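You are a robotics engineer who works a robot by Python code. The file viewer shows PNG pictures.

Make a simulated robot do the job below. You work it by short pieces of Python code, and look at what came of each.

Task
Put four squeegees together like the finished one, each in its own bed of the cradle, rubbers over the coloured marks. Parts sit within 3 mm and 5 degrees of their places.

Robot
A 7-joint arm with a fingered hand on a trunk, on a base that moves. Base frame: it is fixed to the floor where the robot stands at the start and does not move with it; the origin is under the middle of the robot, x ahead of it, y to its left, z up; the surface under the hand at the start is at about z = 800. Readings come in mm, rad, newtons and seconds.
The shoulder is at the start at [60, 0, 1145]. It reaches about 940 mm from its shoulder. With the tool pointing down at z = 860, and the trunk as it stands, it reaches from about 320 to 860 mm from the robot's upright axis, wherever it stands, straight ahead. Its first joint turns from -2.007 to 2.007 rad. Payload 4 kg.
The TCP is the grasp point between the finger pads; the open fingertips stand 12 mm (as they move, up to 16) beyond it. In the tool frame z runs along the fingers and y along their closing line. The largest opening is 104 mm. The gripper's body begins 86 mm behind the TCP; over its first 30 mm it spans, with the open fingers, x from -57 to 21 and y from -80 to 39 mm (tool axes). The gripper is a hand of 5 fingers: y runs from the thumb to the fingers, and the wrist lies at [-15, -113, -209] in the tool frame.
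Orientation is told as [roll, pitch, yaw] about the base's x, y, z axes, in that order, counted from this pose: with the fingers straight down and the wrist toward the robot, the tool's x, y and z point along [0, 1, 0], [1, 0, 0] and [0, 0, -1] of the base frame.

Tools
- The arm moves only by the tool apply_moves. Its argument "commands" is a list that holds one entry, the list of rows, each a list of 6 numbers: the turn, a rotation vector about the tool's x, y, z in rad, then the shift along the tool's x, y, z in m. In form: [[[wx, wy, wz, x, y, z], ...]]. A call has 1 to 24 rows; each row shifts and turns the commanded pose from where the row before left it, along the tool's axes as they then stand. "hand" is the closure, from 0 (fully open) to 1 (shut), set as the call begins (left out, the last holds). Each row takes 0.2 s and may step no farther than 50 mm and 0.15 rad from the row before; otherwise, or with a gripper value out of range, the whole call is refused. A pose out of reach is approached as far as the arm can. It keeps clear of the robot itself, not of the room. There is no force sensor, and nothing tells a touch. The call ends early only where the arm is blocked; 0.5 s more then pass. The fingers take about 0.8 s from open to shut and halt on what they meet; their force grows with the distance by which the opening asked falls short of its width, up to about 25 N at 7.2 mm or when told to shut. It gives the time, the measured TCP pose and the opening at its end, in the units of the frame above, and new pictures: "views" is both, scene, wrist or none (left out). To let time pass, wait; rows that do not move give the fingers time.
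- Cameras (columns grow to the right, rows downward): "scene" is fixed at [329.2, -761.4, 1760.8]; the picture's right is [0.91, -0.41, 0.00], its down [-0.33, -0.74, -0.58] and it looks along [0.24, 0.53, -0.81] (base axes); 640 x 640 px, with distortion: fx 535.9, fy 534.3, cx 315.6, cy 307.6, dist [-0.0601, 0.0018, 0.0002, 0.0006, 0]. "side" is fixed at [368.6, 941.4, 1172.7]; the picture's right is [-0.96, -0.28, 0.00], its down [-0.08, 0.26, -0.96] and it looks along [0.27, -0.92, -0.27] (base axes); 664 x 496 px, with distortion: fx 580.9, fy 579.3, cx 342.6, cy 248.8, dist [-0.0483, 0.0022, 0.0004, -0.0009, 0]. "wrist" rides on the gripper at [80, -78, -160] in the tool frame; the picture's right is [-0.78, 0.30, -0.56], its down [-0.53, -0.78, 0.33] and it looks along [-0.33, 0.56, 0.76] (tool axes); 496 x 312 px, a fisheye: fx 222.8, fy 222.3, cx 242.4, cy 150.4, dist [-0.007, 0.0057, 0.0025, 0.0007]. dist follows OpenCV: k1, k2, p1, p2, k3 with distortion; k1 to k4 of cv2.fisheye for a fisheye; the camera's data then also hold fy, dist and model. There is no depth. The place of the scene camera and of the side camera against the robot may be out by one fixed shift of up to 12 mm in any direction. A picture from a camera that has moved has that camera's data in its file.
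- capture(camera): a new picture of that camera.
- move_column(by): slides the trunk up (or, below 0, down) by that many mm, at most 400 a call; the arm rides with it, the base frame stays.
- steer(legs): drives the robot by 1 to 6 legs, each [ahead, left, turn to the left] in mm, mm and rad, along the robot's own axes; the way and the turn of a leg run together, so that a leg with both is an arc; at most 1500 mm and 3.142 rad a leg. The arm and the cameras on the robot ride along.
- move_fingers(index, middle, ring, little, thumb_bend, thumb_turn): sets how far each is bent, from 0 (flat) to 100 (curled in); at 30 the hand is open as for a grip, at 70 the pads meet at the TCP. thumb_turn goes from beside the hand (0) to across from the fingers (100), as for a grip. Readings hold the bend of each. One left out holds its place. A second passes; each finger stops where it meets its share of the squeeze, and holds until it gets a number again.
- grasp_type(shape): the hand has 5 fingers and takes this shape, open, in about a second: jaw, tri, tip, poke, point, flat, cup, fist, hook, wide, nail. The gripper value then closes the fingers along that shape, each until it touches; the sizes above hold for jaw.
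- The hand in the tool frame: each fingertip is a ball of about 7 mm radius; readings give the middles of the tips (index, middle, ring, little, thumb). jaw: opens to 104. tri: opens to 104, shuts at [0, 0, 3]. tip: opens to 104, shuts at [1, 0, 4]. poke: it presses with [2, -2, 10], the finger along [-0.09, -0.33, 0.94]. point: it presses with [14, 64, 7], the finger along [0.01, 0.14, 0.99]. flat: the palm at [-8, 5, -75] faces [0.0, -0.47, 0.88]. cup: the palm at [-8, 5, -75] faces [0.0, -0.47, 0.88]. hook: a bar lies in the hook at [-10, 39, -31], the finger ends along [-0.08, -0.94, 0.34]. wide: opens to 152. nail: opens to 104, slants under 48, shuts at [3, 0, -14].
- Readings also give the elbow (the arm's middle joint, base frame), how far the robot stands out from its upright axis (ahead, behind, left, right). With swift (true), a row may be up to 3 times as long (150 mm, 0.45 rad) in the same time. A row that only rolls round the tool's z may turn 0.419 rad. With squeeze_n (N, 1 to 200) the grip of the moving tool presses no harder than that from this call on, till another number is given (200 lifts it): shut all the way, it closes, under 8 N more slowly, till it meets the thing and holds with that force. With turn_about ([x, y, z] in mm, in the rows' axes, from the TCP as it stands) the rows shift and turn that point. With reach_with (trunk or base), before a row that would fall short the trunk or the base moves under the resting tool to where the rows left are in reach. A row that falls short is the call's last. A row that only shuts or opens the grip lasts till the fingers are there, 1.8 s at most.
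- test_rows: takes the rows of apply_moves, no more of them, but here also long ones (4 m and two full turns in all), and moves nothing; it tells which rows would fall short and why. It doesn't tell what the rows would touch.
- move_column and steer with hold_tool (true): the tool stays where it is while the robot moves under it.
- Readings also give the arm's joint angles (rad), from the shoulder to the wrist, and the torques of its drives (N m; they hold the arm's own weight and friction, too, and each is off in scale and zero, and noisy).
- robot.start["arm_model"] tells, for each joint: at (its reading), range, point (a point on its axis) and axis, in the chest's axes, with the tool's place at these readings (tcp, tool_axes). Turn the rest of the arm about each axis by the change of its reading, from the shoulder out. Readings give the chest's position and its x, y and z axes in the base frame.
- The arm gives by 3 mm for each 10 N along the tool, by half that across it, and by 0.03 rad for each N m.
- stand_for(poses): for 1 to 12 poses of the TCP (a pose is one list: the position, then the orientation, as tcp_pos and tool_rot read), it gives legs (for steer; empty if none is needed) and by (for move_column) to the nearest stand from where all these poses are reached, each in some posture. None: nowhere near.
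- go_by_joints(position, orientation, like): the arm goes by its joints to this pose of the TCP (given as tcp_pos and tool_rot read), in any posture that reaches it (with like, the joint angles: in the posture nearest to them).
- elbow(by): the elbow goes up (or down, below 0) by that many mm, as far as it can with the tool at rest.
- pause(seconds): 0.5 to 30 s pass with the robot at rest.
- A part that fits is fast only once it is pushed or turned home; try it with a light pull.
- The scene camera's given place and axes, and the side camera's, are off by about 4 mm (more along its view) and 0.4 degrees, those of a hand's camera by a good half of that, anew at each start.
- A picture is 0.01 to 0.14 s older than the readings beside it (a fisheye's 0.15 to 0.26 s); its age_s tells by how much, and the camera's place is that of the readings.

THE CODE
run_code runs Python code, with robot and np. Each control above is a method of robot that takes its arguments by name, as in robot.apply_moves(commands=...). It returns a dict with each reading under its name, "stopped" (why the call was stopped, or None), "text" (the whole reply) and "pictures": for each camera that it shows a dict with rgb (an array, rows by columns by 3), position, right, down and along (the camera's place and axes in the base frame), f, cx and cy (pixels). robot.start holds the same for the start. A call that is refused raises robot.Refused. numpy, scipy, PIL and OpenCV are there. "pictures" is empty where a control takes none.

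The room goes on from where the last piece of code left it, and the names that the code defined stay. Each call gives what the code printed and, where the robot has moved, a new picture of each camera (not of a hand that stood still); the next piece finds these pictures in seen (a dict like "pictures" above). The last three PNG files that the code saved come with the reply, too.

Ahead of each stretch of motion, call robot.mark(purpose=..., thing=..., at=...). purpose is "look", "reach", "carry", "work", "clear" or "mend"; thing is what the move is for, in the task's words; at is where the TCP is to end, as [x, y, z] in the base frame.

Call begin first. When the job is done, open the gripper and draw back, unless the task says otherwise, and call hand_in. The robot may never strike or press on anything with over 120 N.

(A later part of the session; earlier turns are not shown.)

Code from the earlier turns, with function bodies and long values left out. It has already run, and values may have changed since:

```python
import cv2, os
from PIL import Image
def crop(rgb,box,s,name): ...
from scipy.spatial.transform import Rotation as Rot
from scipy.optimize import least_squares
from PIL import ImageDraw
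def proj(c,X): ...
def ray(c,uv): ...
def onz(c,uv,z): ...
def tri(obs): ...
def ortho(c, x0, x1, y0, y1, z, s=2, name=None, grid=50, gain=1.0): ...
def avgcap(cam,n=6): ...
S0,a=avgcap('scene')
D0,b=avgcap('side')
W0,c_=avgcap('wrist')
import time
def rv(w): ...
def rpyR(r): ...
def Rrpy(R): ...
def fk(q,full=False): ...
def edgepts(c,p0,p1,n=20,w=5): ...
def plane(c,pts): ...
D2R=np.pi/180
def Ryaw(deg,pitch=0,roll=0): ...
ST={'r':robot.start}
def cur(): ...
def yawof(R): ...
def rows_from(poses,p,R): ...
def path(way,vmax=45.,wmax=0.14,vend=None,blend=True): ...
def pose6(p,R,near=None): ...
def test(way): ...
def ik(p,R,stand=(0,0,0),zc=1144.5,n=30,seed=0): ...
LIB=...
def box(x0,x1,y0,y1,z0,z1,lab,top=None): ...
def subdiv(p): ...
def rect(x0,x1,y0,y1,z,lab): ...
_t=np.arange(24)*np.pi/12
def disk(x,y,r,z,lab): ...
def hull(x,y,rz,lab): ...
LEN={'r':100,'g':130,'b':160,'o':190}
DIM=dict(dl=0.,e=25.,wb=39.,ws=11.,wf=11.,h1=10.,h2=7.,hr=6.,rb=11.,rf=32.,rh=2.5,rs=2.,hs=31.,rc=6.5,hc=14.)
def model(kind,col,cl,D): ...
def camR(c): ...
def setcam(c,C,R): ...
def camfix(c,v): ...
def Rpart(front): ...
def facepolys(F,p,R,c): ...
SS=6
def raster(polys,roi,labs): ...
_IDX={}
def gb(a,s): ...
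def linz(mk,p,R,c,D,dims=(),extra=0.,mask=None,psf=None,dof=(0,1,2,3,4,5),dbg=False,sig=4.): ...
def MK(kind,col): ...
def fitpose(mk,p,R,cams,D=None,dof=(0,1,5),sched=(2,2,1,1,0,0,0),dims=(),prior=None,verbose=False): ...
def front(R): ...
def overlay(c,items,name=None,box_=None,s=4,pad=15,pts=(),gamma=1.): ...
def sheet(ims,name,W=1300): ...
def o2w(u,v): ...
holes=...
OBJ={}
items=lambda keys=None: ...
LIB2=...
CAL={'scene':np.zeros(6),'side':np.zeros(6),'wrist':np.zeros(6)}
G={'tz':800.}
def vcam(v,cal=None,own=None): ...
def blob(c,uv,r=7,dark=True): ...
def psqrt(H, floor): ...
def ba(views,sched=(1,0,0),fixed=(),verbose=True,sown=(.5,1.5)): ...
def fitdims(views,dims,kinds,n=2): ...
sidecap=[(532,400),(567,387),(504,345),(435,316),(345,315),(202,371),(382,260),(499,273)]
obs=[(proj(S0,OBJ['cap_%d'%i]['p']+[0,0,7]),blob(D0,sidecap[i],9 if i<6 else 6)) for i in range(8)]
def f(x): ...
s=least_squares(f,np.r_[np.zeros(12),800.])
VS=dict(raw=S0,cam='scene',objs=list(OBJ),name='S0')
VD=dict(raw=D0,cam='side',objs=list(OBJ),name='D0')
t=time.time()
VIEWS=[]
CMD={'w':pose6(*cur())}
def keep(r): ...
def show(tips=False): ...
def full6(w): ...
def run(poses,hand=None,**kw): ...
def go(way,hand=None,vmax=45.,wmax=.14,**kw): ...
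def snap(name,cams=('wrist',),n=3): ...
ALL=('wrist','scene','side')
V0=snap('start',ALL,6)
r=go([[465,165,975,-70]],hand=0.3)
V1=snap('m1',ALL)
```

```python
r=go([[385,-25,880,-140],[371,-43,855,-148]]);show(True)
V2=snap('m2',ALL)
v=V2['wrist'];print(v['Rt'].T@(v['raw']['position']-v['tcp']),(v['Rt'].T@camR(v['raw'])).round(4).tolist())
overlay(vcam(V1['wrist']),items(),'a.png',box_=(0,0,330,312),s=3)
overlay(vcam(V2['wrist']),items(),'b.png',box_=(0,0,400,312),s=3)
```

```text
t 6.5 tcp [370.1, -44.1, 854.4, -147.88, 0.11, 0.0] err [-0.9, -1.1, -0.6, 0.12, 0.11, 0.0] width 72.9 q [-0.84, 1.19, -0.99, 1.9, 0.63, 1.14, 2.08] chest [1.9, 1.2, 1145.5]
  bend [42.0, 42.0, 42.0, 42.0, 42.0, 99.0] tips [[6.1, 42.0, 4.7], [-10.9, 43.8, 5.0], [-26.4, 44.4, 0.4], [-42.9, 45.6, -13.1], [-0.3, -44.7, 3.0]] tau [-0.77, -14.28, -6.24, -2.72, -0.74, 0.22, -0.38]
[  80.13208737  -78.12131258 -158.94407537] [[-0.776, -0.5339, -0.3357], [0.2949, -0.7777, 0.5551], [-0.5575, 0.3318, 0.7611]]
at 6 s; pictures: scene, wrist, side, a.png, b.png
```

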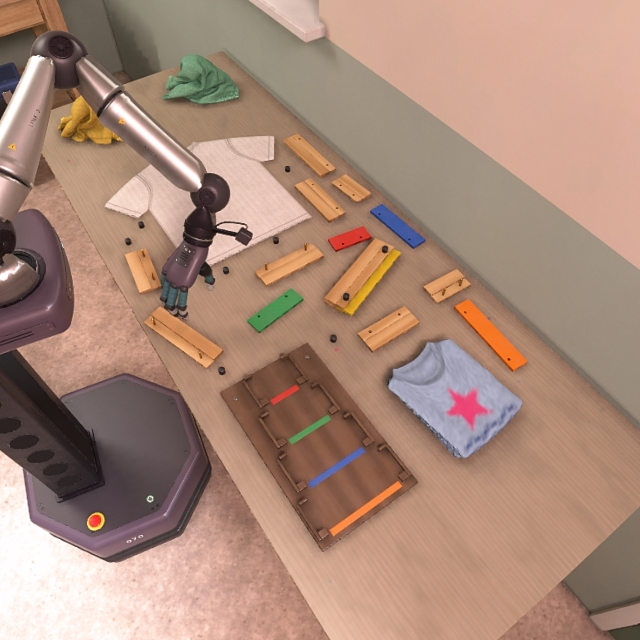

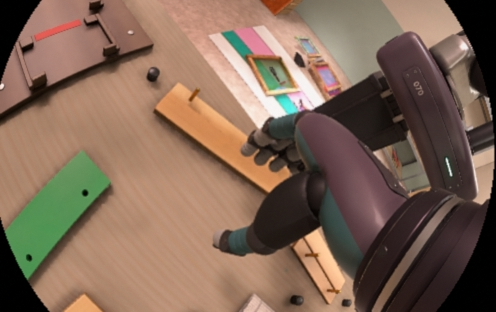

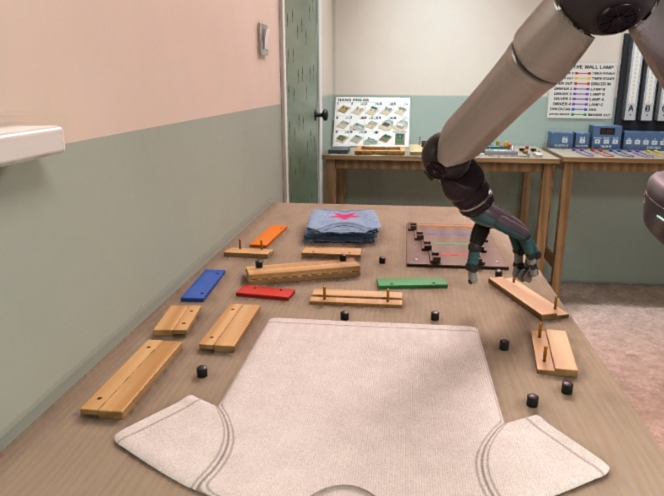

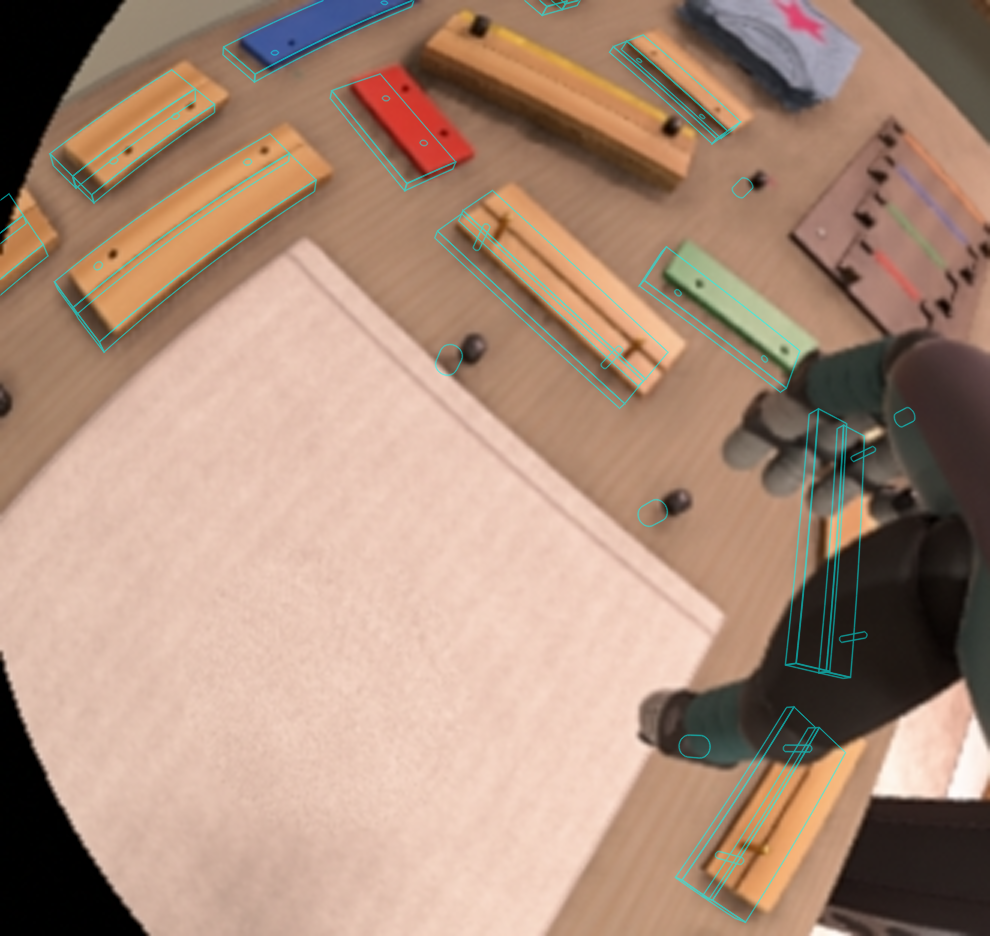

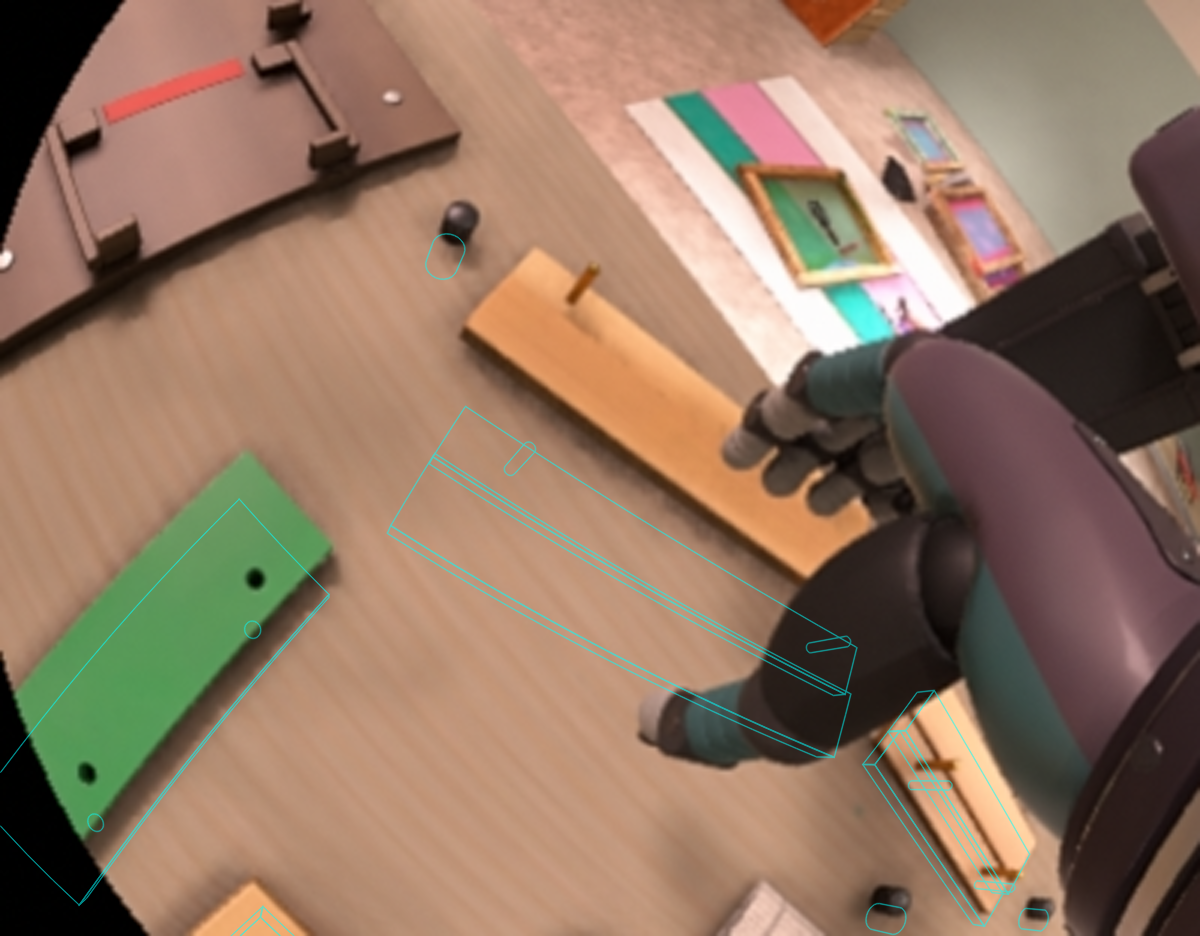

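```python
pobs=[(V0['wrist'],'cap_5',(225,155)),(V0['wrist'],'cap_3',(278,295)),(V1['wrist'],'cap_4',(157,116)),(V1['wrist'],'cap_3',(225,167)),(V1['wrist'],'cap_6',(253,60)),(V2['wrist'],'cap_7',(153,73)),(V2['wrist'],'cap_2',(296,300)),(V2['wrist'],'cap_1',(346,302))]
pobs=[(v,k,blob(v['raw'],uv,9 if k=='cap_7' else 7)) for v,k,uv in pobs]
cen=np.array([500,0,800.])
def f(x):
    return np.r_[np.concatenate([proj(camfix(v['raw'],x[4:]),rv([0,0,x[3]/1000])@(OBJ[k]['p']+[0,0,6.6]-cen)+cen+x[:3])-uv for v,k,uv in pobs])/.5,x[3]/5,x[4:]/[2,2,3,4,4,4]]
s=least_squares(f,np.zeros(10));print(s.x.round(1),s.fun[:16].round(1))
x=s.x;Q=rv([0,0,x[3]/1000])
for k,o in OBJ.items(): o['p']=Q@(o['p']-cen)+cen+x[:3];o['R']=Q@o['R']
G['tz']+=x[2];CAL['wrist']=x[4:].copy()
for v in (VS,VD):
    c=vcam(v);R=camR(camfix(v['raw'],np.zeros(6)))
    CAL[v['cam']]=np.r_[R.T@(Q@(c['position']-cen)+cen+x[:3]-v['raw']['position']),Rot.from_matrix(R.T@Q@camR(c)).as_rotvec()*1000]
print(CAL,G)
# hand mask for the wrist camera
def tool2cam(v,X): return proj(vcam(v),v['tcp']+np.asarray(X,float)@v['Rt'].T)
def handmask(v,grow=3):
    m=np.zeros((312,496),np.uint8)
    cv2.fillPoly(m,[np.array([(296,112),(312,110),(345,128),(385,165),(410,195),(440,186),(496,195),(496,312),(352,312),(352,275),(335,260),(318,226),(290,242),(268,254),(250,246),(254,215),(275,186),(296,172),(280,160),(265,135),(268,118)])],1)
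    for i,t in enumerate(v['tips']):
        u=tool2cam(v,t);a=[(275,128),(285,140),(295,150),(300,160),(262,238)][i]
        cv2.line(m,tuple(int(z) for z in u.round()),a,1,20 if i<4 else 26)
    m|=cv2.morphologyEx((v['raw']['rgb'].max(2)<8).astype(np.uint8),cv2.MORPH_OPEN,np.ones((3,3)))&(np.hypot(*(np.mgrid[:312,:496]-np.array([150,242])[:,None,None]))>215)
    return cv2.dilate(m,np.ones((2*grow+1,2*grow+1)))>0
def visible(v,keys=None,frac=.4,maxd=520):
    c=vcam(v);out=[];H_,W_=c['rgb'].shape[:2]
    for k,o in OBJ.items():
        if keys is not None and k not in keys: continue
        X=np.vstack([f[0] for f in o['mk'](np.zeros(3),DIM)])@o['R'].T+o['p']
        if np.linalg.norm(o['p']-c['position'])>maxd or (o['p']-c['position'])@c['along']<30: continue
        u=proj(c,X).round().astype(int);ok=(u[:,0]>2)&(u[:,0]<W_-2)&(u[:,1]>2)&(u[:,1]<H_-2)
        ok[ok]=~v['mask'][u[ok,1],u[ok,0]]
        if ok.mean()>(.95 if k.startswith('cap') else frac): out.append(k)
    return out
# the moved base
OBJ['base_o0']=dict(OBJ['base_o'])
for v in (VS,VD): v['objs']=[k if k!='base_o' else 'base_o0' for k in v['objs']]
c=vcam(V2['wrist']);A=onz(c,(572/3,299/3),G['tz']+7.4);B=onz(vcam(V2['scene']),(156,329),G['tz']+7.4);print(A,B)
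fr=np.degrees(np.arctan2(*(A-B)[1::-1]))-90;R=Rpart(fr);p=A+R[:,0]*70*np.sign(R[:,0]@(B-A));p[2]=G['tz']
p,R,_,sd=fitpose(MK('base','o'),p,R,[vcam(V2['scene']),vcam(V2['side'])]);OBJ['base_o'].update(p=p,R=R);print(p,front(R))
WV=[V0['wrist'],V1['wrist'],V2['wrist']]
for v in WV:
    v['mask']=handmask(v);v['objs']=visible(v,[k for k in OBJ if k not in('base_o0',) and (k!='base_o' or v is V2['wrist'])],maxd=700 if v is WV[0] else 520);print(v['objs'])
V2['scene']['objs']=['base_o']
BAV=[VS,VD,V2['scene']]+WV
ba(BAV,sched=(2,1,0,0))
for v in WV: print(v['own'].round(2))
print(OBJ['base_o']['p'],front(OBJ['base_o']['R']),OBJ['base_o0']['p'],front(OBJ['base_o0']['R']))
v=V2['wrist'];overlay(vcam(v),items(v['objs']),'b.png',box_=(0,0,400,312),s=3,pts=list(v['tcp']+v['tips']@v['Rt'].T))
v=V2['side'];overlay(vcam(v),items(['base_o']),'a.png',box_=(440,200,590,340),s=6,pts=list(v['tcp']+v['tips']@v['Rt'].T))
```

```text
[-4.8 -8.9  1.9 -5.   0.3  0.6 -0.1 -2.4 -4.6 -4.9] [ 1.6  0.3 -2.  -1.7  0.8 -0.4 -1.6  0.6  0.8  2.8 -2.3 -0.5  3.2  0.4
 -1.  -1.1]
{'scene': array([ -4.07040517,   2.91571598, -10.24081052,  -0.2237865 ,
         0.61258607,   4.94559205]), 'side': array([ 4.60671949, -3.51757607,  9.35799644, -7.88323081,  6.934143  ,
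        1.25678617]), 'wrist': array([ 0.30445117,  0.59229483, -0.07321172, -2.38455691, -4.55676417,
       -4.94275027])} {'tz': np.float64(796.737567402606)}
[ 333.25239915 -155.32652621  804.1375674 ] [269.61955435 -44.96547193 804.1375674 ]
[303.61139724 -93.11852551 796.7375674 ] -151.32546288347987
['top_o', 'top_b', 'base_b', 'cap_3', 'cap_5']
['top_b', 'top_r', 'rub_r', 'rub_g', 'base_b', 'base_g', 'cap_3', 'cap_4']
['rub_g', 'base_o', 'base_g', 'cap_2', 'cap_7']
scene [ -3.48   0.85 -10.98  -0.06  -0.83   1.99] [2.2 1.8 1.9 0.7 1.4 1.9]
side [ 6.24 -3.22  7.95 -5.72  5.68 -0.98] [1.7 2.2 0.9 0.4 2.2 0.7]
wrist [ 1.06  1.78  1.4  -1.32 -7.9  -3.95] [1.3 0.9 1.8 1.6 1.4 1.9]
tz 799.32 2.23 cost 154.5 n 59
bad: [('D0', 'top_o', 5.4), ('m1wr', 'top_b', 4.2), ('m1wr', 'top_r', 6.9)]
[ 0.27 -0.07  0.    0.35 -0.95 -0.79]
[-0.3   0.25 -0.91  1.1  -0.96 -3.6 ]
[ 0.06 -0.13  0.88  1.4  -0.41  5.19]
[302.90170716 -92.58555951 799.32269577] -151.1822734052379 [345.21473574 -53.58770782 799.32269577] -148.2505413141885
at 6 s; pictures: b.png, a.png
```

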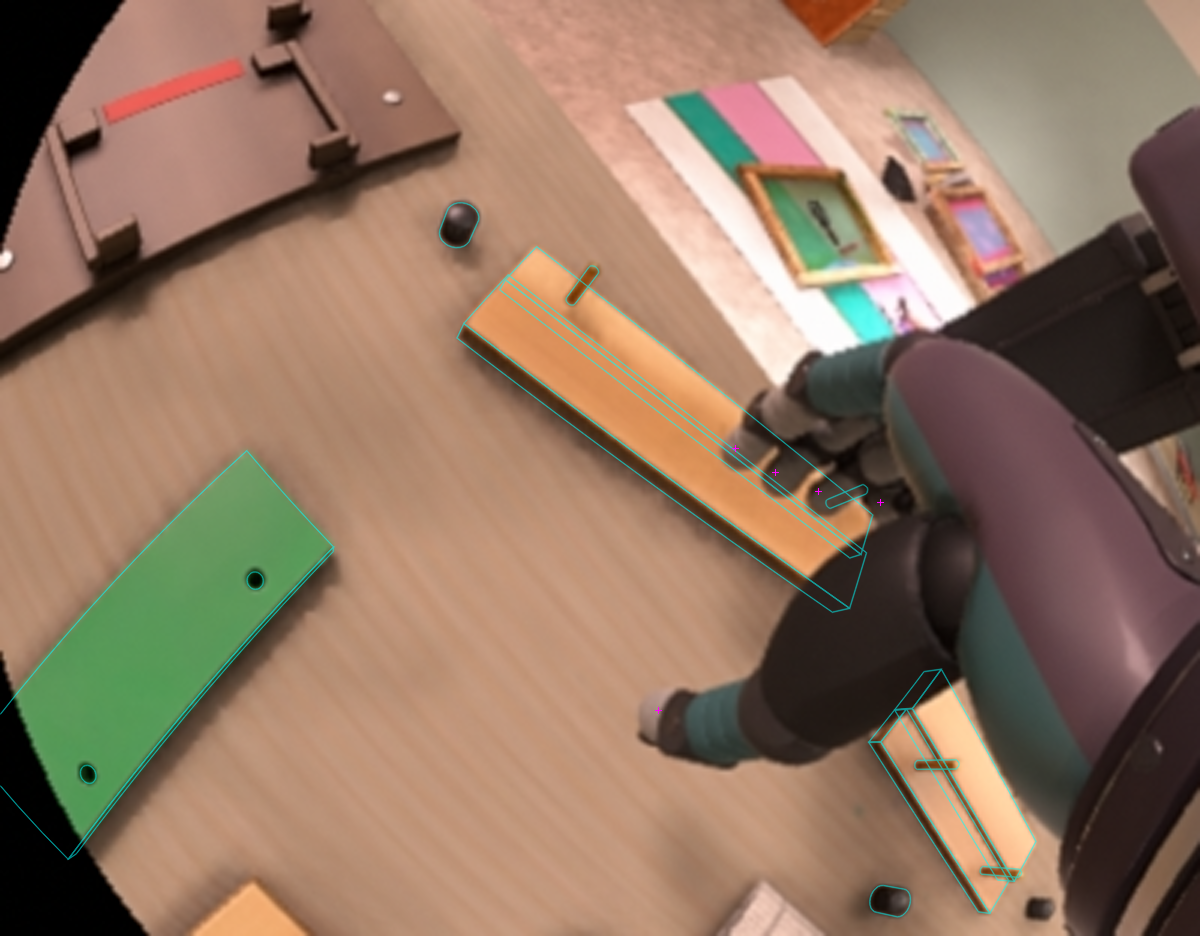

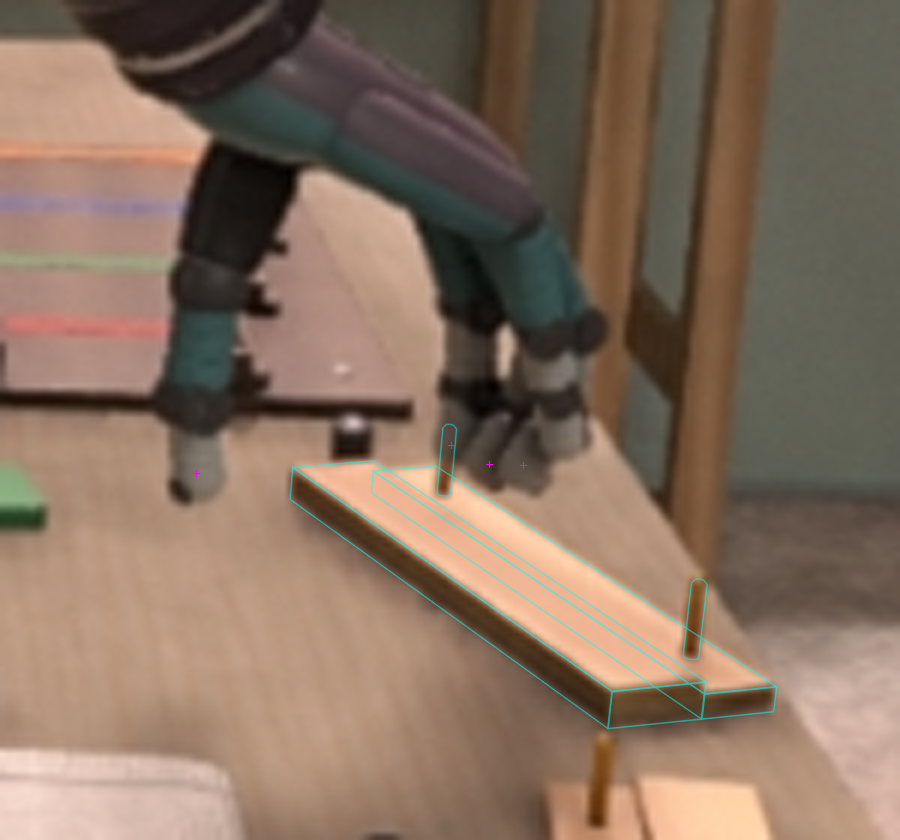

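```python
def gpose(k,z,rev=False,da=0.,db=0.,near=None,pitch=0.,dyaw=0.):
    o=OBJ[k];kind=k.split('_')[0]
    b=(DIM['rf']-DIM['rb'])/2 if kind=='rub' else (DIM['wf']-DIM['wb'])/2
    p=o['p']+o['R']@[da,b+db,0];y=front(o['R'])+(180 if rev else 0)+dyaw
    near=CMD['w'][3] if near is None else near;y=near+(y-near+180)%360-180
    return tilt([p[0],p[1],o['p'][2]+z,y],pitch)
def tilt(w,ax=0.,ay=0.):
    # ax: about tool x (+ lifts the fingers, lowers the thumb is checked below), ay: about tool y, degrees
    R=Ryaw(w[3])@rv([ax*D2R,ay*D2R,0]);return pose6(np.array(w[:3],float),R,w[3])
w=tilt([0,0,0,-150],2);print(w,(Ryaw(*w[3:])@np.array([0,30,0]))[2])
robot.mark(purpose='reach',thing='base half of the orange squeegee',at=[316,-86,812])
r=keep(robot.grasp_type(shape='tri'));show(True)
r=go([gpose('base_o',42),gpose('base_o',26)],hand=0.33);show(True)
V3=snap('m3',ALL)
crop(V3['wrist']['raw']['rgb'],(130,50,380,300),4,'a.png');crop(V3['side']['raw']['rgb'],(450,190,610,350),6,'b.png')
```

```text
[np.float64(0.0), np.float64(0.0), np.float64(0.0), np.float64(-150.0), np.float64(2.0000000000000155), np.float64(0.0)] -1.0469849010750372
t 7.4 tcp [370.1, -43.6, 854.2, -147.88, 0.23, -0.11] err [-0.9, -0.6, -0.8, 0.12, 0.23, -0.11] width 97.6 q [-0.84, 1.19, -0.99, 1.9, 0.63, 1.14, 2.08] chest [1.8, 1.3, 1145.5]
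  bend [30.0, 30.0, 94.0, 93.0, 34.0, 98.0] tips [[8.4, 58.0, 2.7], [-8.2, 59.6, 4.6], [-24.3, -7.7, -52.3], [-36.8, -9.0, -57.0], [-0.2, -59.0, 1.9]] tau [-1.55, -13.69, -6.36, -2.29, -0.7, 0.16, -0.3]
t 8.8 tcp [315.6, -86.1, 823.8, -151.03, 0.17, -0.23] err [-0.13, -0.57, -1.52, 0.15, 0.17, -0.23] width 69.7 q [-0.75, 1.23, -0.94, 2.05, 0.72, 0.97, 1.97] chest [1.7, 2.2, 1143.5]
  bend [43.0, 43.0, 95.0, 96.0, 43.0, 99.0] tips [[8.4, 42.3, 3.6], [-9.2, 42.9, 3.9], [-25.5, -6.3, -55.0], [-36.6, -8.5, -62.5], [-0.5, -42.8, 2.6]] tau [-0.8, -12.98, -6.02, -1.61, -0.73, 0.2, -0.31]
at 9 s; pictures: scene, wrist, side, a.png, b.png
```

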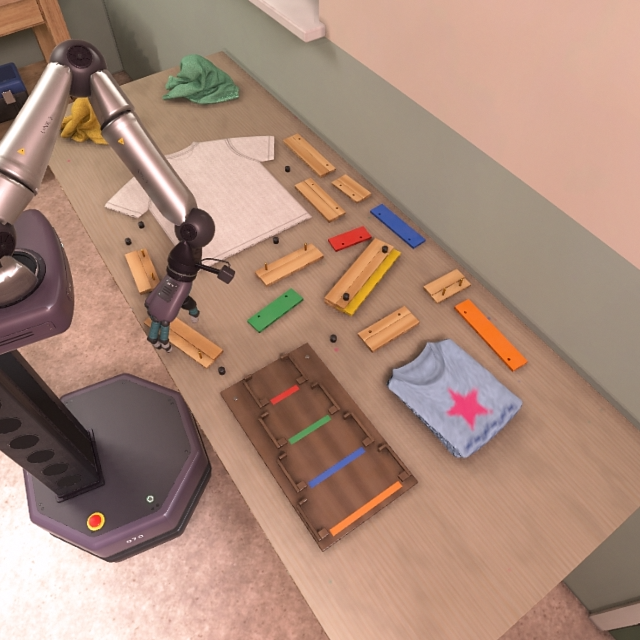

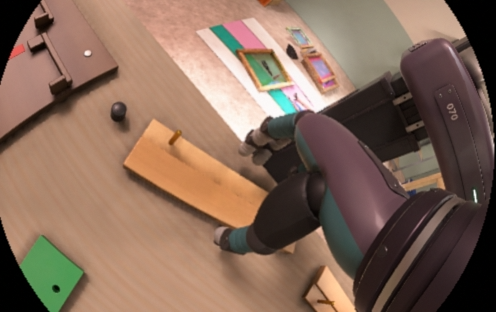

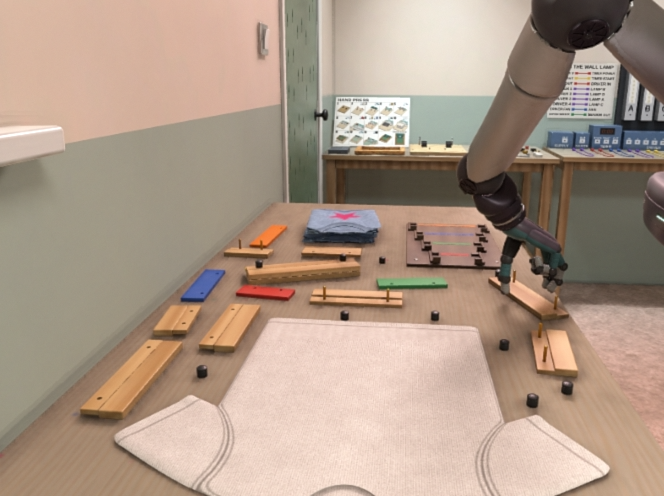

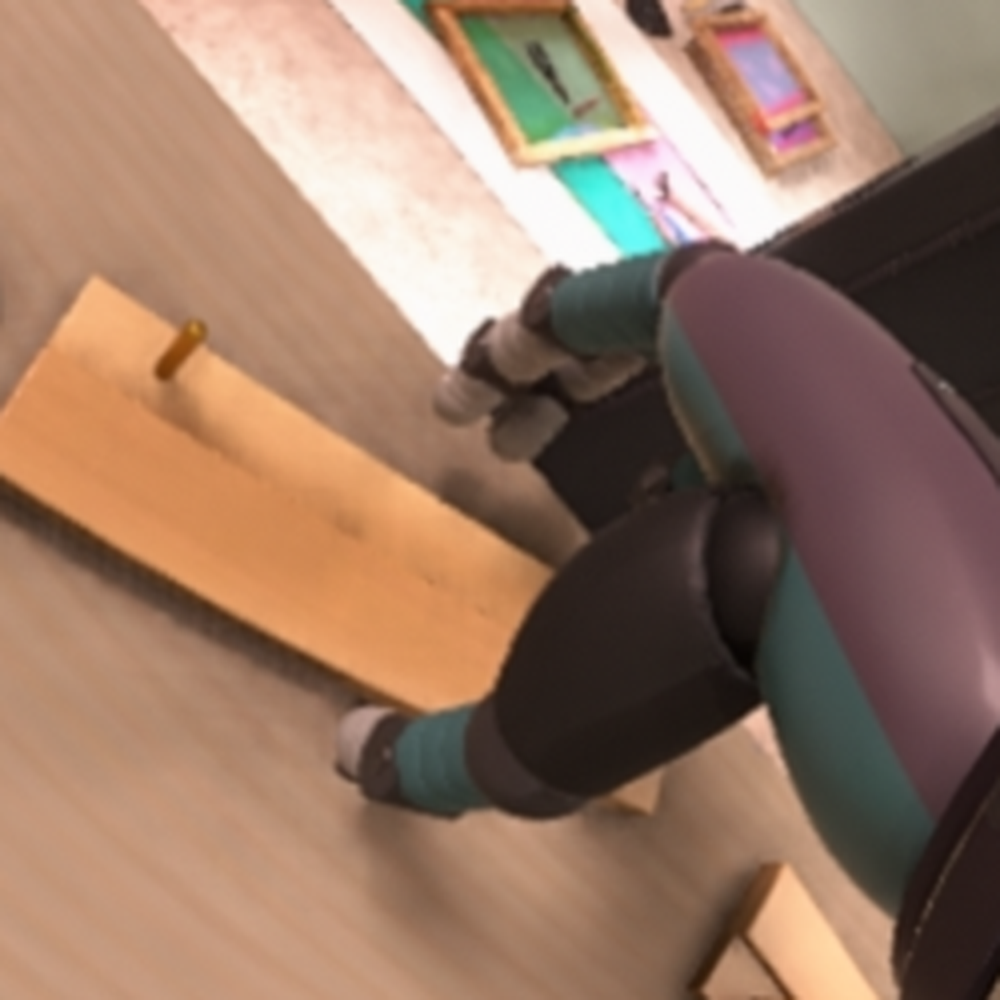

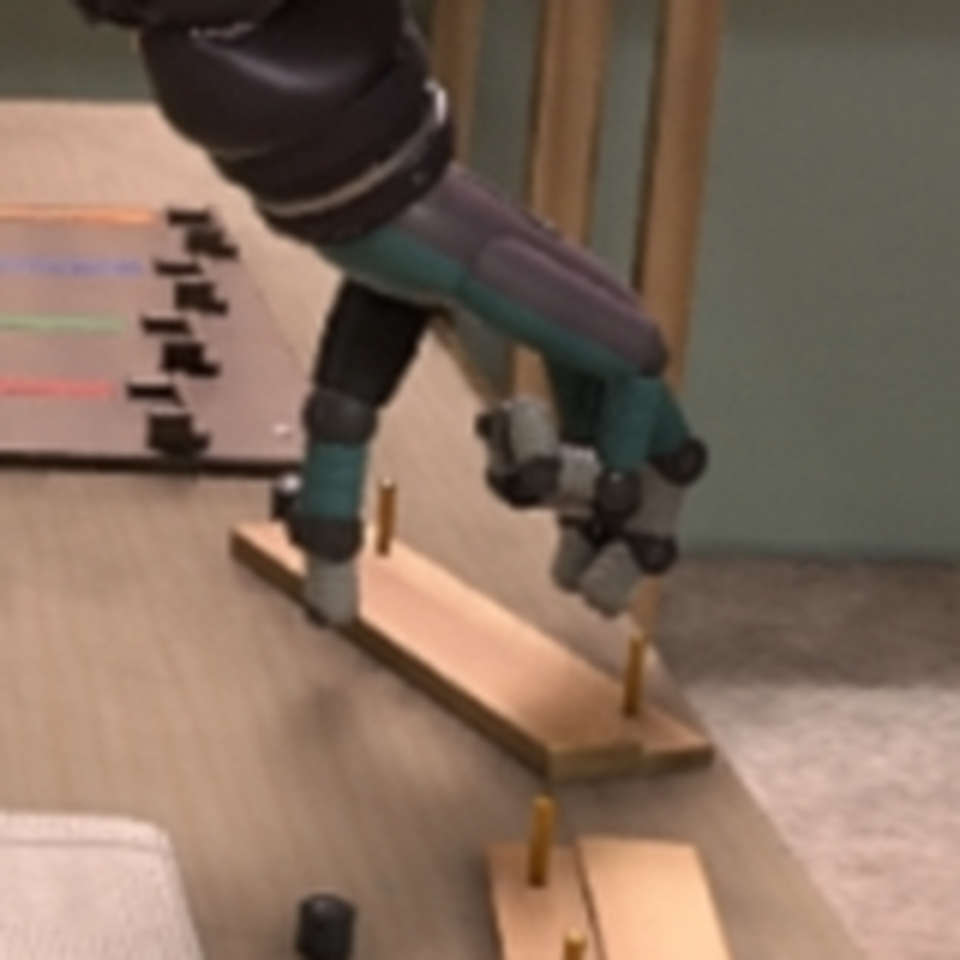

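```python
def addview(v,keys=None,maxd=450):
    v['mask']=handmask(v);v['objs']=visible(v,keys if keys is not None else [k for k in OBJ if not OBJ[k].get('old')],maxd=maxd);return v
OBJ['base_o0']['old']=True
addview(V3['wrist']);print(V3['wrist']['objs']);BAV.append(V3['wrist']);WV.append(V3['wrist'])
ba(BAV,sched=(1,0),sown=(.6,2.2))
fitdims(BAV,('dl','e','wb','ws','wf','h1','h2','hr','rb','rf','rh','rs','hs','rc','hc'),('top','rub','base','cap'))
ba(BAV,sched=(0,),sown=(.6,2.2))
for v in WV: print(v['own'].round(2), (v['Rt'].T@(v['raw']['position']-v['tcp'])).round(1))
print(OBJ['base_o']['p'],front(OBJ['base_o']['R']))
def orthoL(c,p,R,x0,x1,y0,y1,z,s,name=None,grid=10,gamma=.7,lab=20):
    # local x to the right, local y up
    xs=np.arange(x0,x1,1/s);ys=np.arange(y1,y0,-1/s);X,Y=np.meshgrid(xs,ys)
    uv=proj(c,np.stack([X,Y,np.full_like(X,z)],-1)@R.T+p).astype(np.float32)
    im=cv2.remap(c['rgb'],uv[...,0],uv[...,1],cv2.INTER_CUBIC);im=(255*(im/255.)**gamma).astype(np.uint8)
    I=Image.fromarray(im);d=ImageDraw.Draw(I)
    if grid:
        for x in np.arange(np.ceil(x0/grid)*grid,x1,grid):
            if x%lab==0:d.text(((x-x0)*s-6,1),str(int(x)),fill=(255,255,0))
            for y in np.arange(np.ceil(y0/grid)*grid,y1,grid): d.point(((x-x0)*s,(y1-y)*s),fill=(0,255,255))
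        for y in np.arange(np.ceil(y0/lab)*lab,y1,lab): d.text((1,(y1-y)*s-5),str(int(y)),fill=(255,255,0))
    if name:I.save(name)
    return np.array(I)
c=vcam(VS)
cs=[onz(c,uv,G['tz']+6) for uv in [(220.5,392.5),(307.3,342.7),(418,482.3),(323,551.5)]];print(np.round(cs,1))
pc=np.mean(cs,0);d=(cs[2]+cs[3]-cs[0]-cs[1]);fc=np.degrees(np.arctan2(d[1],d[0]));print(pc,fc)
pc[2]=G['tz']
orthoL(c,pc,Rpart(fc),-115,115,-190,190,6,3.3,'a.png')
sheet([orthoL(vcam(v),pc,Rpart(fc),-115,115,-195,-70,6,5) for v in (V2['wrist'],V3['wrist'])],'b.png')
```

```text
['base_o', 'base_g', 'cap_7']
scene [ -2.4    0.54 -10.39  -0.28  -1.77   0.85] [2.1 1.8 1.9 0.7 1.4 1.9]
side [ 7.53 -2.68  7.78 -5.55  4.48 -1.33] [1.8 2.2 0.9 0.4 2.3 0.7]
wrist [ 1.04  1.64  1.33 -1.58 -7.29 -3.52] [1.3 0.9 1.8 1.7 1.5 2. ]
tz 799.01 2.24 cost 188.2 n 62
bad: [('D0', 'top_o', 5.4), ('D0', 'cap_4', 4.3), ('m1wr', 'top_r', 7.5), ('m3wr', 'base_o', 12.8), ('m3wr', 'cap_7', 4.6)]
{'dl': (-0.57, 0.04), 'e': (25.04, 0.02), 'wb': (40.52, 0.03), 'ws': (11.56, 0.03), 'wf': (10.83, 0.03), 'h1': (11.04, 0.03), 'h2': (7.2, 0.03), 'hr': (7.71, 0.04), 'rb': (10.05, 0.05), 'rf': (30.55, 0.06), 'rh': (2.67, 0.03), 'rs': (2.13, 0.02), 'hs': (29.61, 0.09), 'rc': (6.61, 0.02), 'hc': (12.75, 0.07)}
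scene [ -2.02   0.63 -10.5    0.17  -1.75   0.55] [2.1 1.8 1.9 0.7 1.4 1.9]
side [ 7.21 -2.98  7.5  -5.23  4.39 -1.2 ] [1.8 2.2 0.9 0.4 2.2 0.7]
wrist [ 0.44  1.45  0.71 -1.3  -5.37 -3.53] [1.3 0.9 1.8 1.7 1.5 2. ]
tz 799.66 2.23 cost 145.1 n 62
bad: [('D0', 'top_o', 6.0), ('m1wr', 'top_r', 4.8), ('m3wr', 'cap_7', 5.5)]
[ 0.24 -0.2  -0.57  1.41 -0.45  0.25] [  79.5  -78.7 -158.8]
[-0.14  0.4  -1.49  1.48 -1.04 -4.37] [  79.4  -77.1 -159.4]
[ 0.22 -0.06  0.45  2.74 -1.14  7.89] [  80.1  -78.1 -158.9]
[-0.27 -0.06  1.56 -0.48  1.65 -2.44] [  80.5  -77.  -159.3]
[303.41809696 -92.90291869 799.66251912] -151.03837053736845
[[ 349.  -247.1  805.7]
 [ 554.1 -211.1  805.7]
 [ 616.  -565.7  805.7]
 [ 410.6 -601.9  805.7]]
[ 482.4148173  -406.46372614  805.66251912] -80.1290946792998
at 9 s; pictures: a.png, b.png
```

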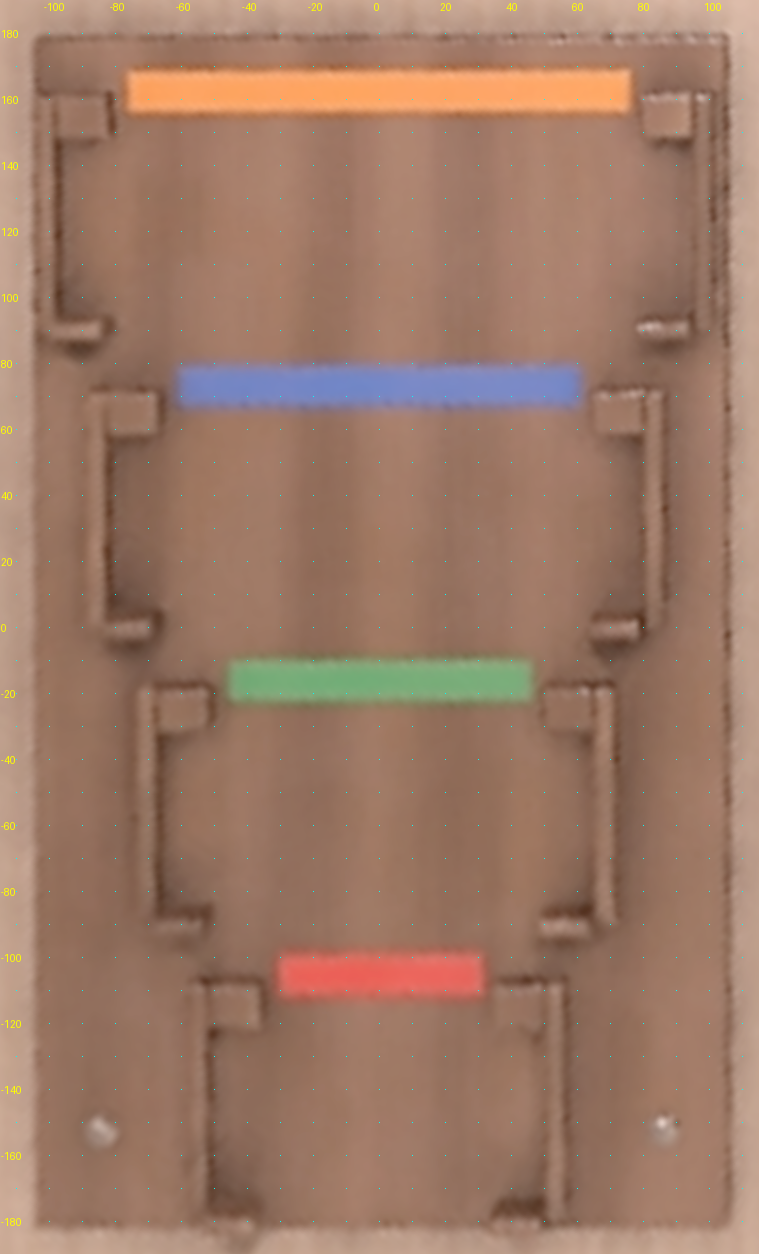

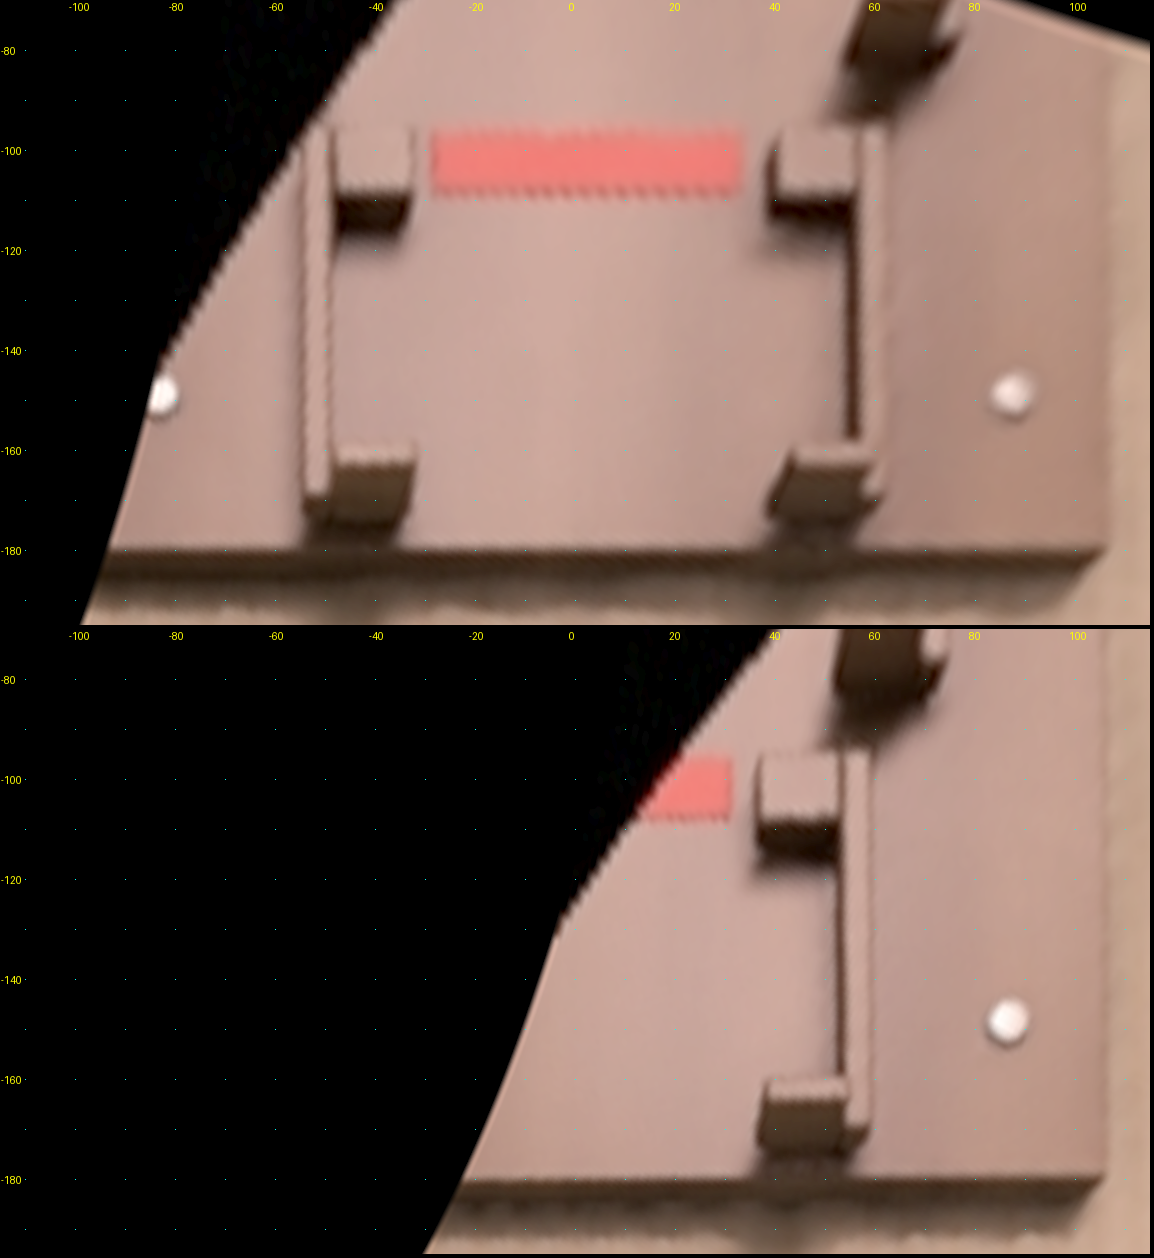

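```python
DIM.update(pt=8.,px=104.5,py=179.5,yb=-172.5,pitch=89.,cx=1.5,wt=5.,wh=7.,bh=16.,bt=4.,bw=16.,gap=54.5,pl=13.,ph=7.,m0=60.5,m1=73.5,mx=19.)
def cradle_model(cl,D,beds=(0,1,2,3),plate=True):
    F=box(-D['px'],D['px'],-D['py'],D['py'],-D['pt'],0,'p') if plate else [];B=[]
    for i in beds:
        col='rgbo'[i];yb=D['yb']+i*D['pitch'];L=LEN[col]/2;X=L+D['cx']
        F+=rect(-L+D['mx'],L-D['mx'],yb+D['m0'],yb+D['m1'],0,'m'+col)
        for s in (-1,1):
            sx=lambda a,b:sorted((s*a,s*b))
            wall=box(*sx(X,X+D['wt']),yb-D['bt'],yb+D['gap']+D['pl'],0,D['wh'],'w')
            post=box(*sx(X-D['bw'],X),yb-D['bt'],yb,0,D['bh'],'w');pad=box(*sx(X-D['bw'],X),yb+D['gap'],yb+D['gap']+D['pl'],0,D['ph'],'w')
            inner=post+pad if cl[1]>yb else pad+post
            B.append((abs(cl[1]-yb-30),inner+wall if s*cl[0]>X else wall+inner))
    for d,b in sorted(B,key=lambda a:-a[0]): F+=b
    return F
OBJ['cradle']=dict(mk=lambda cl,D:cradle_model(cl,D),p=np.r_[pc[:2],G['tz']+8],R=Rpart(fc),dz=8.)
o=OBJ['cradle'];o['p'],o['R'],_,_=fitpose(o['mk'],o['p'],o['R'],[vcam(VS)],sched=(1,0,0))
for v in (VS,VD,V1['wrist'],V2['wrist'],V3['wrist']): v['objs'].append('cradle')
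t=time.time()
ba(BAV,sched=(1,),sown=(.6,2.5))
CD=('pt','px','py','yb','pitch','cx','wt','wh','bh','bt','bw','gap','pl','ph','m0','m1','mx')
fitdims(BAV,CD,('cradle',),n=3);o['dz']=DIM['pt'];o['p'][2]=G['tz']+o['dz']
ba(BAV,sched=(0,),sown=(.6,2.5));print(time.time()-t,o['p'],front(o['R']))
for v in WV: print(v['own'].round(2))
sheet([overlay(vcam(v),items(['cradle']),box_=(0,0,170,140),s=4,gamma=.7) for v in (V2['wrist'],V3['wrist'])]+[overlay(vcam(VD),items(['cradle']),s=5,gamma=.7),overlay(vcam(VS),items(['cradle']),s=3,gamma=.7)],'a.png',W=1400)
```

```text
scene [ -1.77   0.37 -10.44   0.2   -2.13   0.75] [2.2 1.8 1.9 0.6 1.5 1.9]
side [ 7.22 -3.49  7.35 -5.57  4.55 -1.24] [1.8 2.2 1.  0.4 2.3 0.7]
wrist [ 0.52  1.61  0.85 -0.81 -4.56 -2.69] [1.3 0.9 1.8 1.7 1.5 2. ]
tz 799.68 2.23 cost 204.2 n 67
bad: [('D0', 'top_o', 6.2), ('D0', 'top_r', 4.7), ('D0', 'top_g', 4.7), ('D0', 'cap_4', 5.5), ('m1wr', 'top_r', 5.1), ('m3wr', 'cap_7', 7.0), ('m3wr', 'cradle', 6.0)]
{'pt': (6.31, 0.05), 'px': (104.99, 0.04), 'py': (180.03, 0.05), 'yb': (-172.7, 0.08), 'pitch': (89.32, 0.03), 'cx': (0.94, 0.03), 'wt': (5.04, 0.05), 'wh': (7.36, 0.06), 'bh': (14.46, 0.06), 'bt': (4.77, 0.09), 'bw': (15.72, 0.04), 'gap': (53.47, 0.1), 'pl': (13.58, 0.12), 'ph': (7.39, 0.06), 'm0': (60.73, 0.09), 'm1': (72.75, 0.09), 'mx': (19.36, 0.09)}
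scene [ -1.66   1.46 -10.34   0.91  -2.13   0.08] [2.1 1.7 1.9 0.5 1.4 1.9]
side [ 7.83 -3.39  7.16 -5.45  3.93 -1.07] [1.8 2.2 0.9 0.4 2.2 0.7]
wrist [ 0.22  0.93  0.88 -2.05 -4.55 -3.79] [1.3 0.9 1.8 1.7 1.5 2. ]
tz 799.8 2.23 cost 156.4 n 67
bad: [('D0', 'top_o', 7.4), ('D0', 'cap_4', 5.1), ('m1wr', 'top_r', 4.2), ('m3wr', 'cap_7', 5.1)]
44.88478684425354 [ 481.8935747  -407.28649135  806.11704929] -79.92652541120282
[ 0.24 -0.18 -0.66  1.83  0.03 -0.12]
[-0.13  0.39 -1.16  2.95 -0.51 -5.21]
[ 0.22  0.02  0.44  2.26 -1.37  9.39]
[-0.28 -0.16  1.34 -0.09  3.51 -2.63]
at 9 s; pictures: a.png
```

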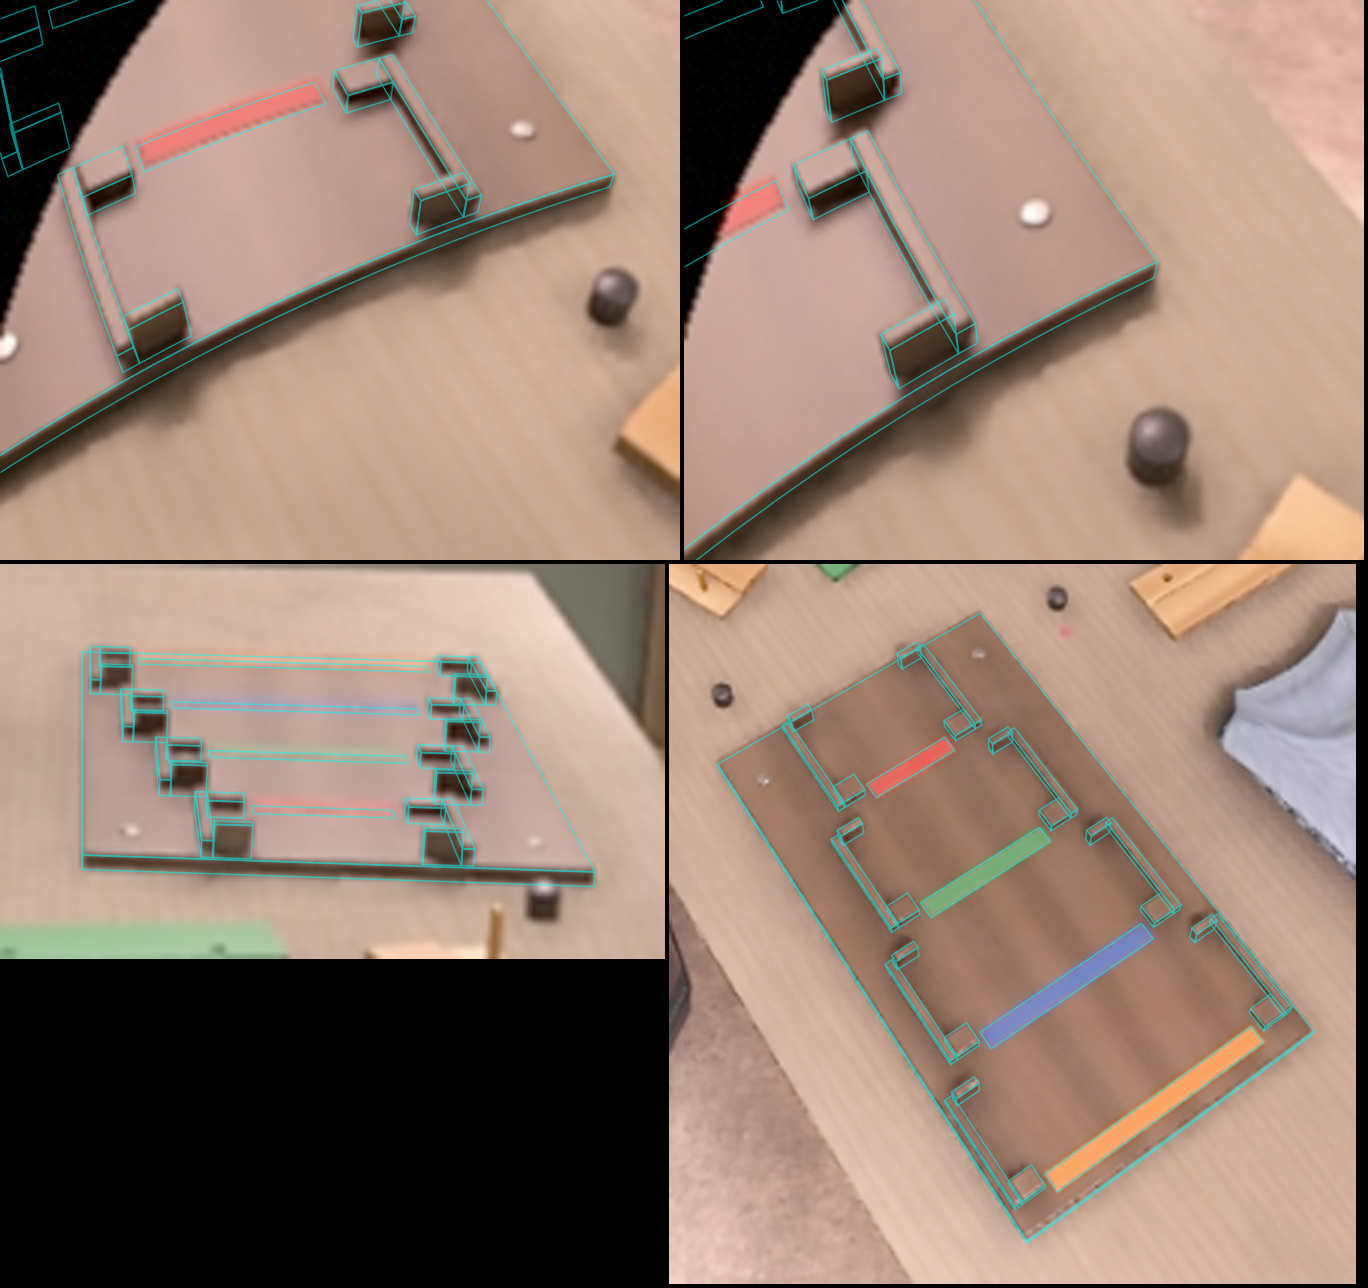

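```python
def HE():
    W=[v for v in VIEWS if v['cam']=='wrist']
    t=np.mean([v['Rt'].T@(v['raw']['position']-v['tcp']) for v in W],0);U,_,V=np.linalg.svd(sum(v['Rt'].T@camR(v['raw']) for v in W));R=U@V
    return t+R@CAL['wrist'][:3],R@rv(CAL['wrist'][3:]/1000)
HT,HR=HE()
def truetool(v):
    c=vcam(v);R=camR(c)@HR.T;return c['position']-R@HT,R
def cmderr(v):
    p,R=truetool(v);return np.array(pose6(p,R,v['cmd'][3]))-v['cmd']
for v in WV: print(cmderr(v).round(2))
e=cmderr(V3['wrist'])
w=np.array(gpose('base_o',11.3,pitch=-.7));w[:3]-=e[:3];print(w)
go([w],vmax=12);show(True)
r=keep(robot.apply_moves(commands=[[[0]*6]],hand=1.,squeeze_n=14));show(True)
V4=snap('g1',ALL)
crop(V4['wrist']['raw']['rgb'],(100,50,350,300),4,'a.png');crop(V4['side']['raw']['rgb'],(450,190,610,350),6,'b.png')
```

```text
[-0.74 -0.39 -1.   -0.04 -0.01  0.17]
[-0.3  -1.68 -1.85 -0.3   0.22  0.07]
[-0.17 -0.78 -0.29  0.6   0.29 -0.13]
[-0.74 -2.08 -0.13  0.07 -0.04 -0.2 ]
[ 3.17155760e+02 -8.37945809e+01  8.11237205e+02 -1.50917231e+02
 -7.00000000e-01  0.00000000e+00]
t 9.8 tcp [317.5, -83.6, 811.7, -151.09, -0.57, -0.11] err [0.34, 0.19, 0.46, -0.17, 0.13, -0.11] width 69.6 q [-0.74, 1.27, -0.92, 2.02, 0.73, 0.97, 1.99] chest [1.2, 2.2, 1143.7]
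  bend [43.0, 43.0, 95.0, 96.0, 43.0, 99.0] tips [[8.4, 42.3, 3.6], [-9.2, 42.9, 3.9], [-25.5, -6.3, -55.0], [-36.6, -7.9, -60.9], [-0.5, -42.8, 2.6]] tau [-1.31, -13.12, -4.36, -1.47, -0.2, -0.09, -0.4]
t 10.7 tcp [317.8, -83.1, 811.5, -151.09, -0.46, -0.11] err [0.64, 0.69, 0.26, -0.17, 0.24, -0.11] width 59.4 q [-0.74, 1.26, -0.92, 2.02, 0.73, 0.97, 1.99] chest [1.5, 2.3, 1143.5]
  bend [49.0, 49.0, 95.0, 96.0, 46.0, 99.0] tips [[7.7, 33.8, 3.8], [-9.2, 34.3, 2.5], [-25.5, -6.3, -55.0], [-36.6, -7.9, -60.9], [-0.3, -40.8, 3.1]] tau [-0.67, -12.39, -4.42, -1.34, -0.34, 0.04, -0.37]
at 11 s; pictures: scene, wrist, side, a.png, b.png
```

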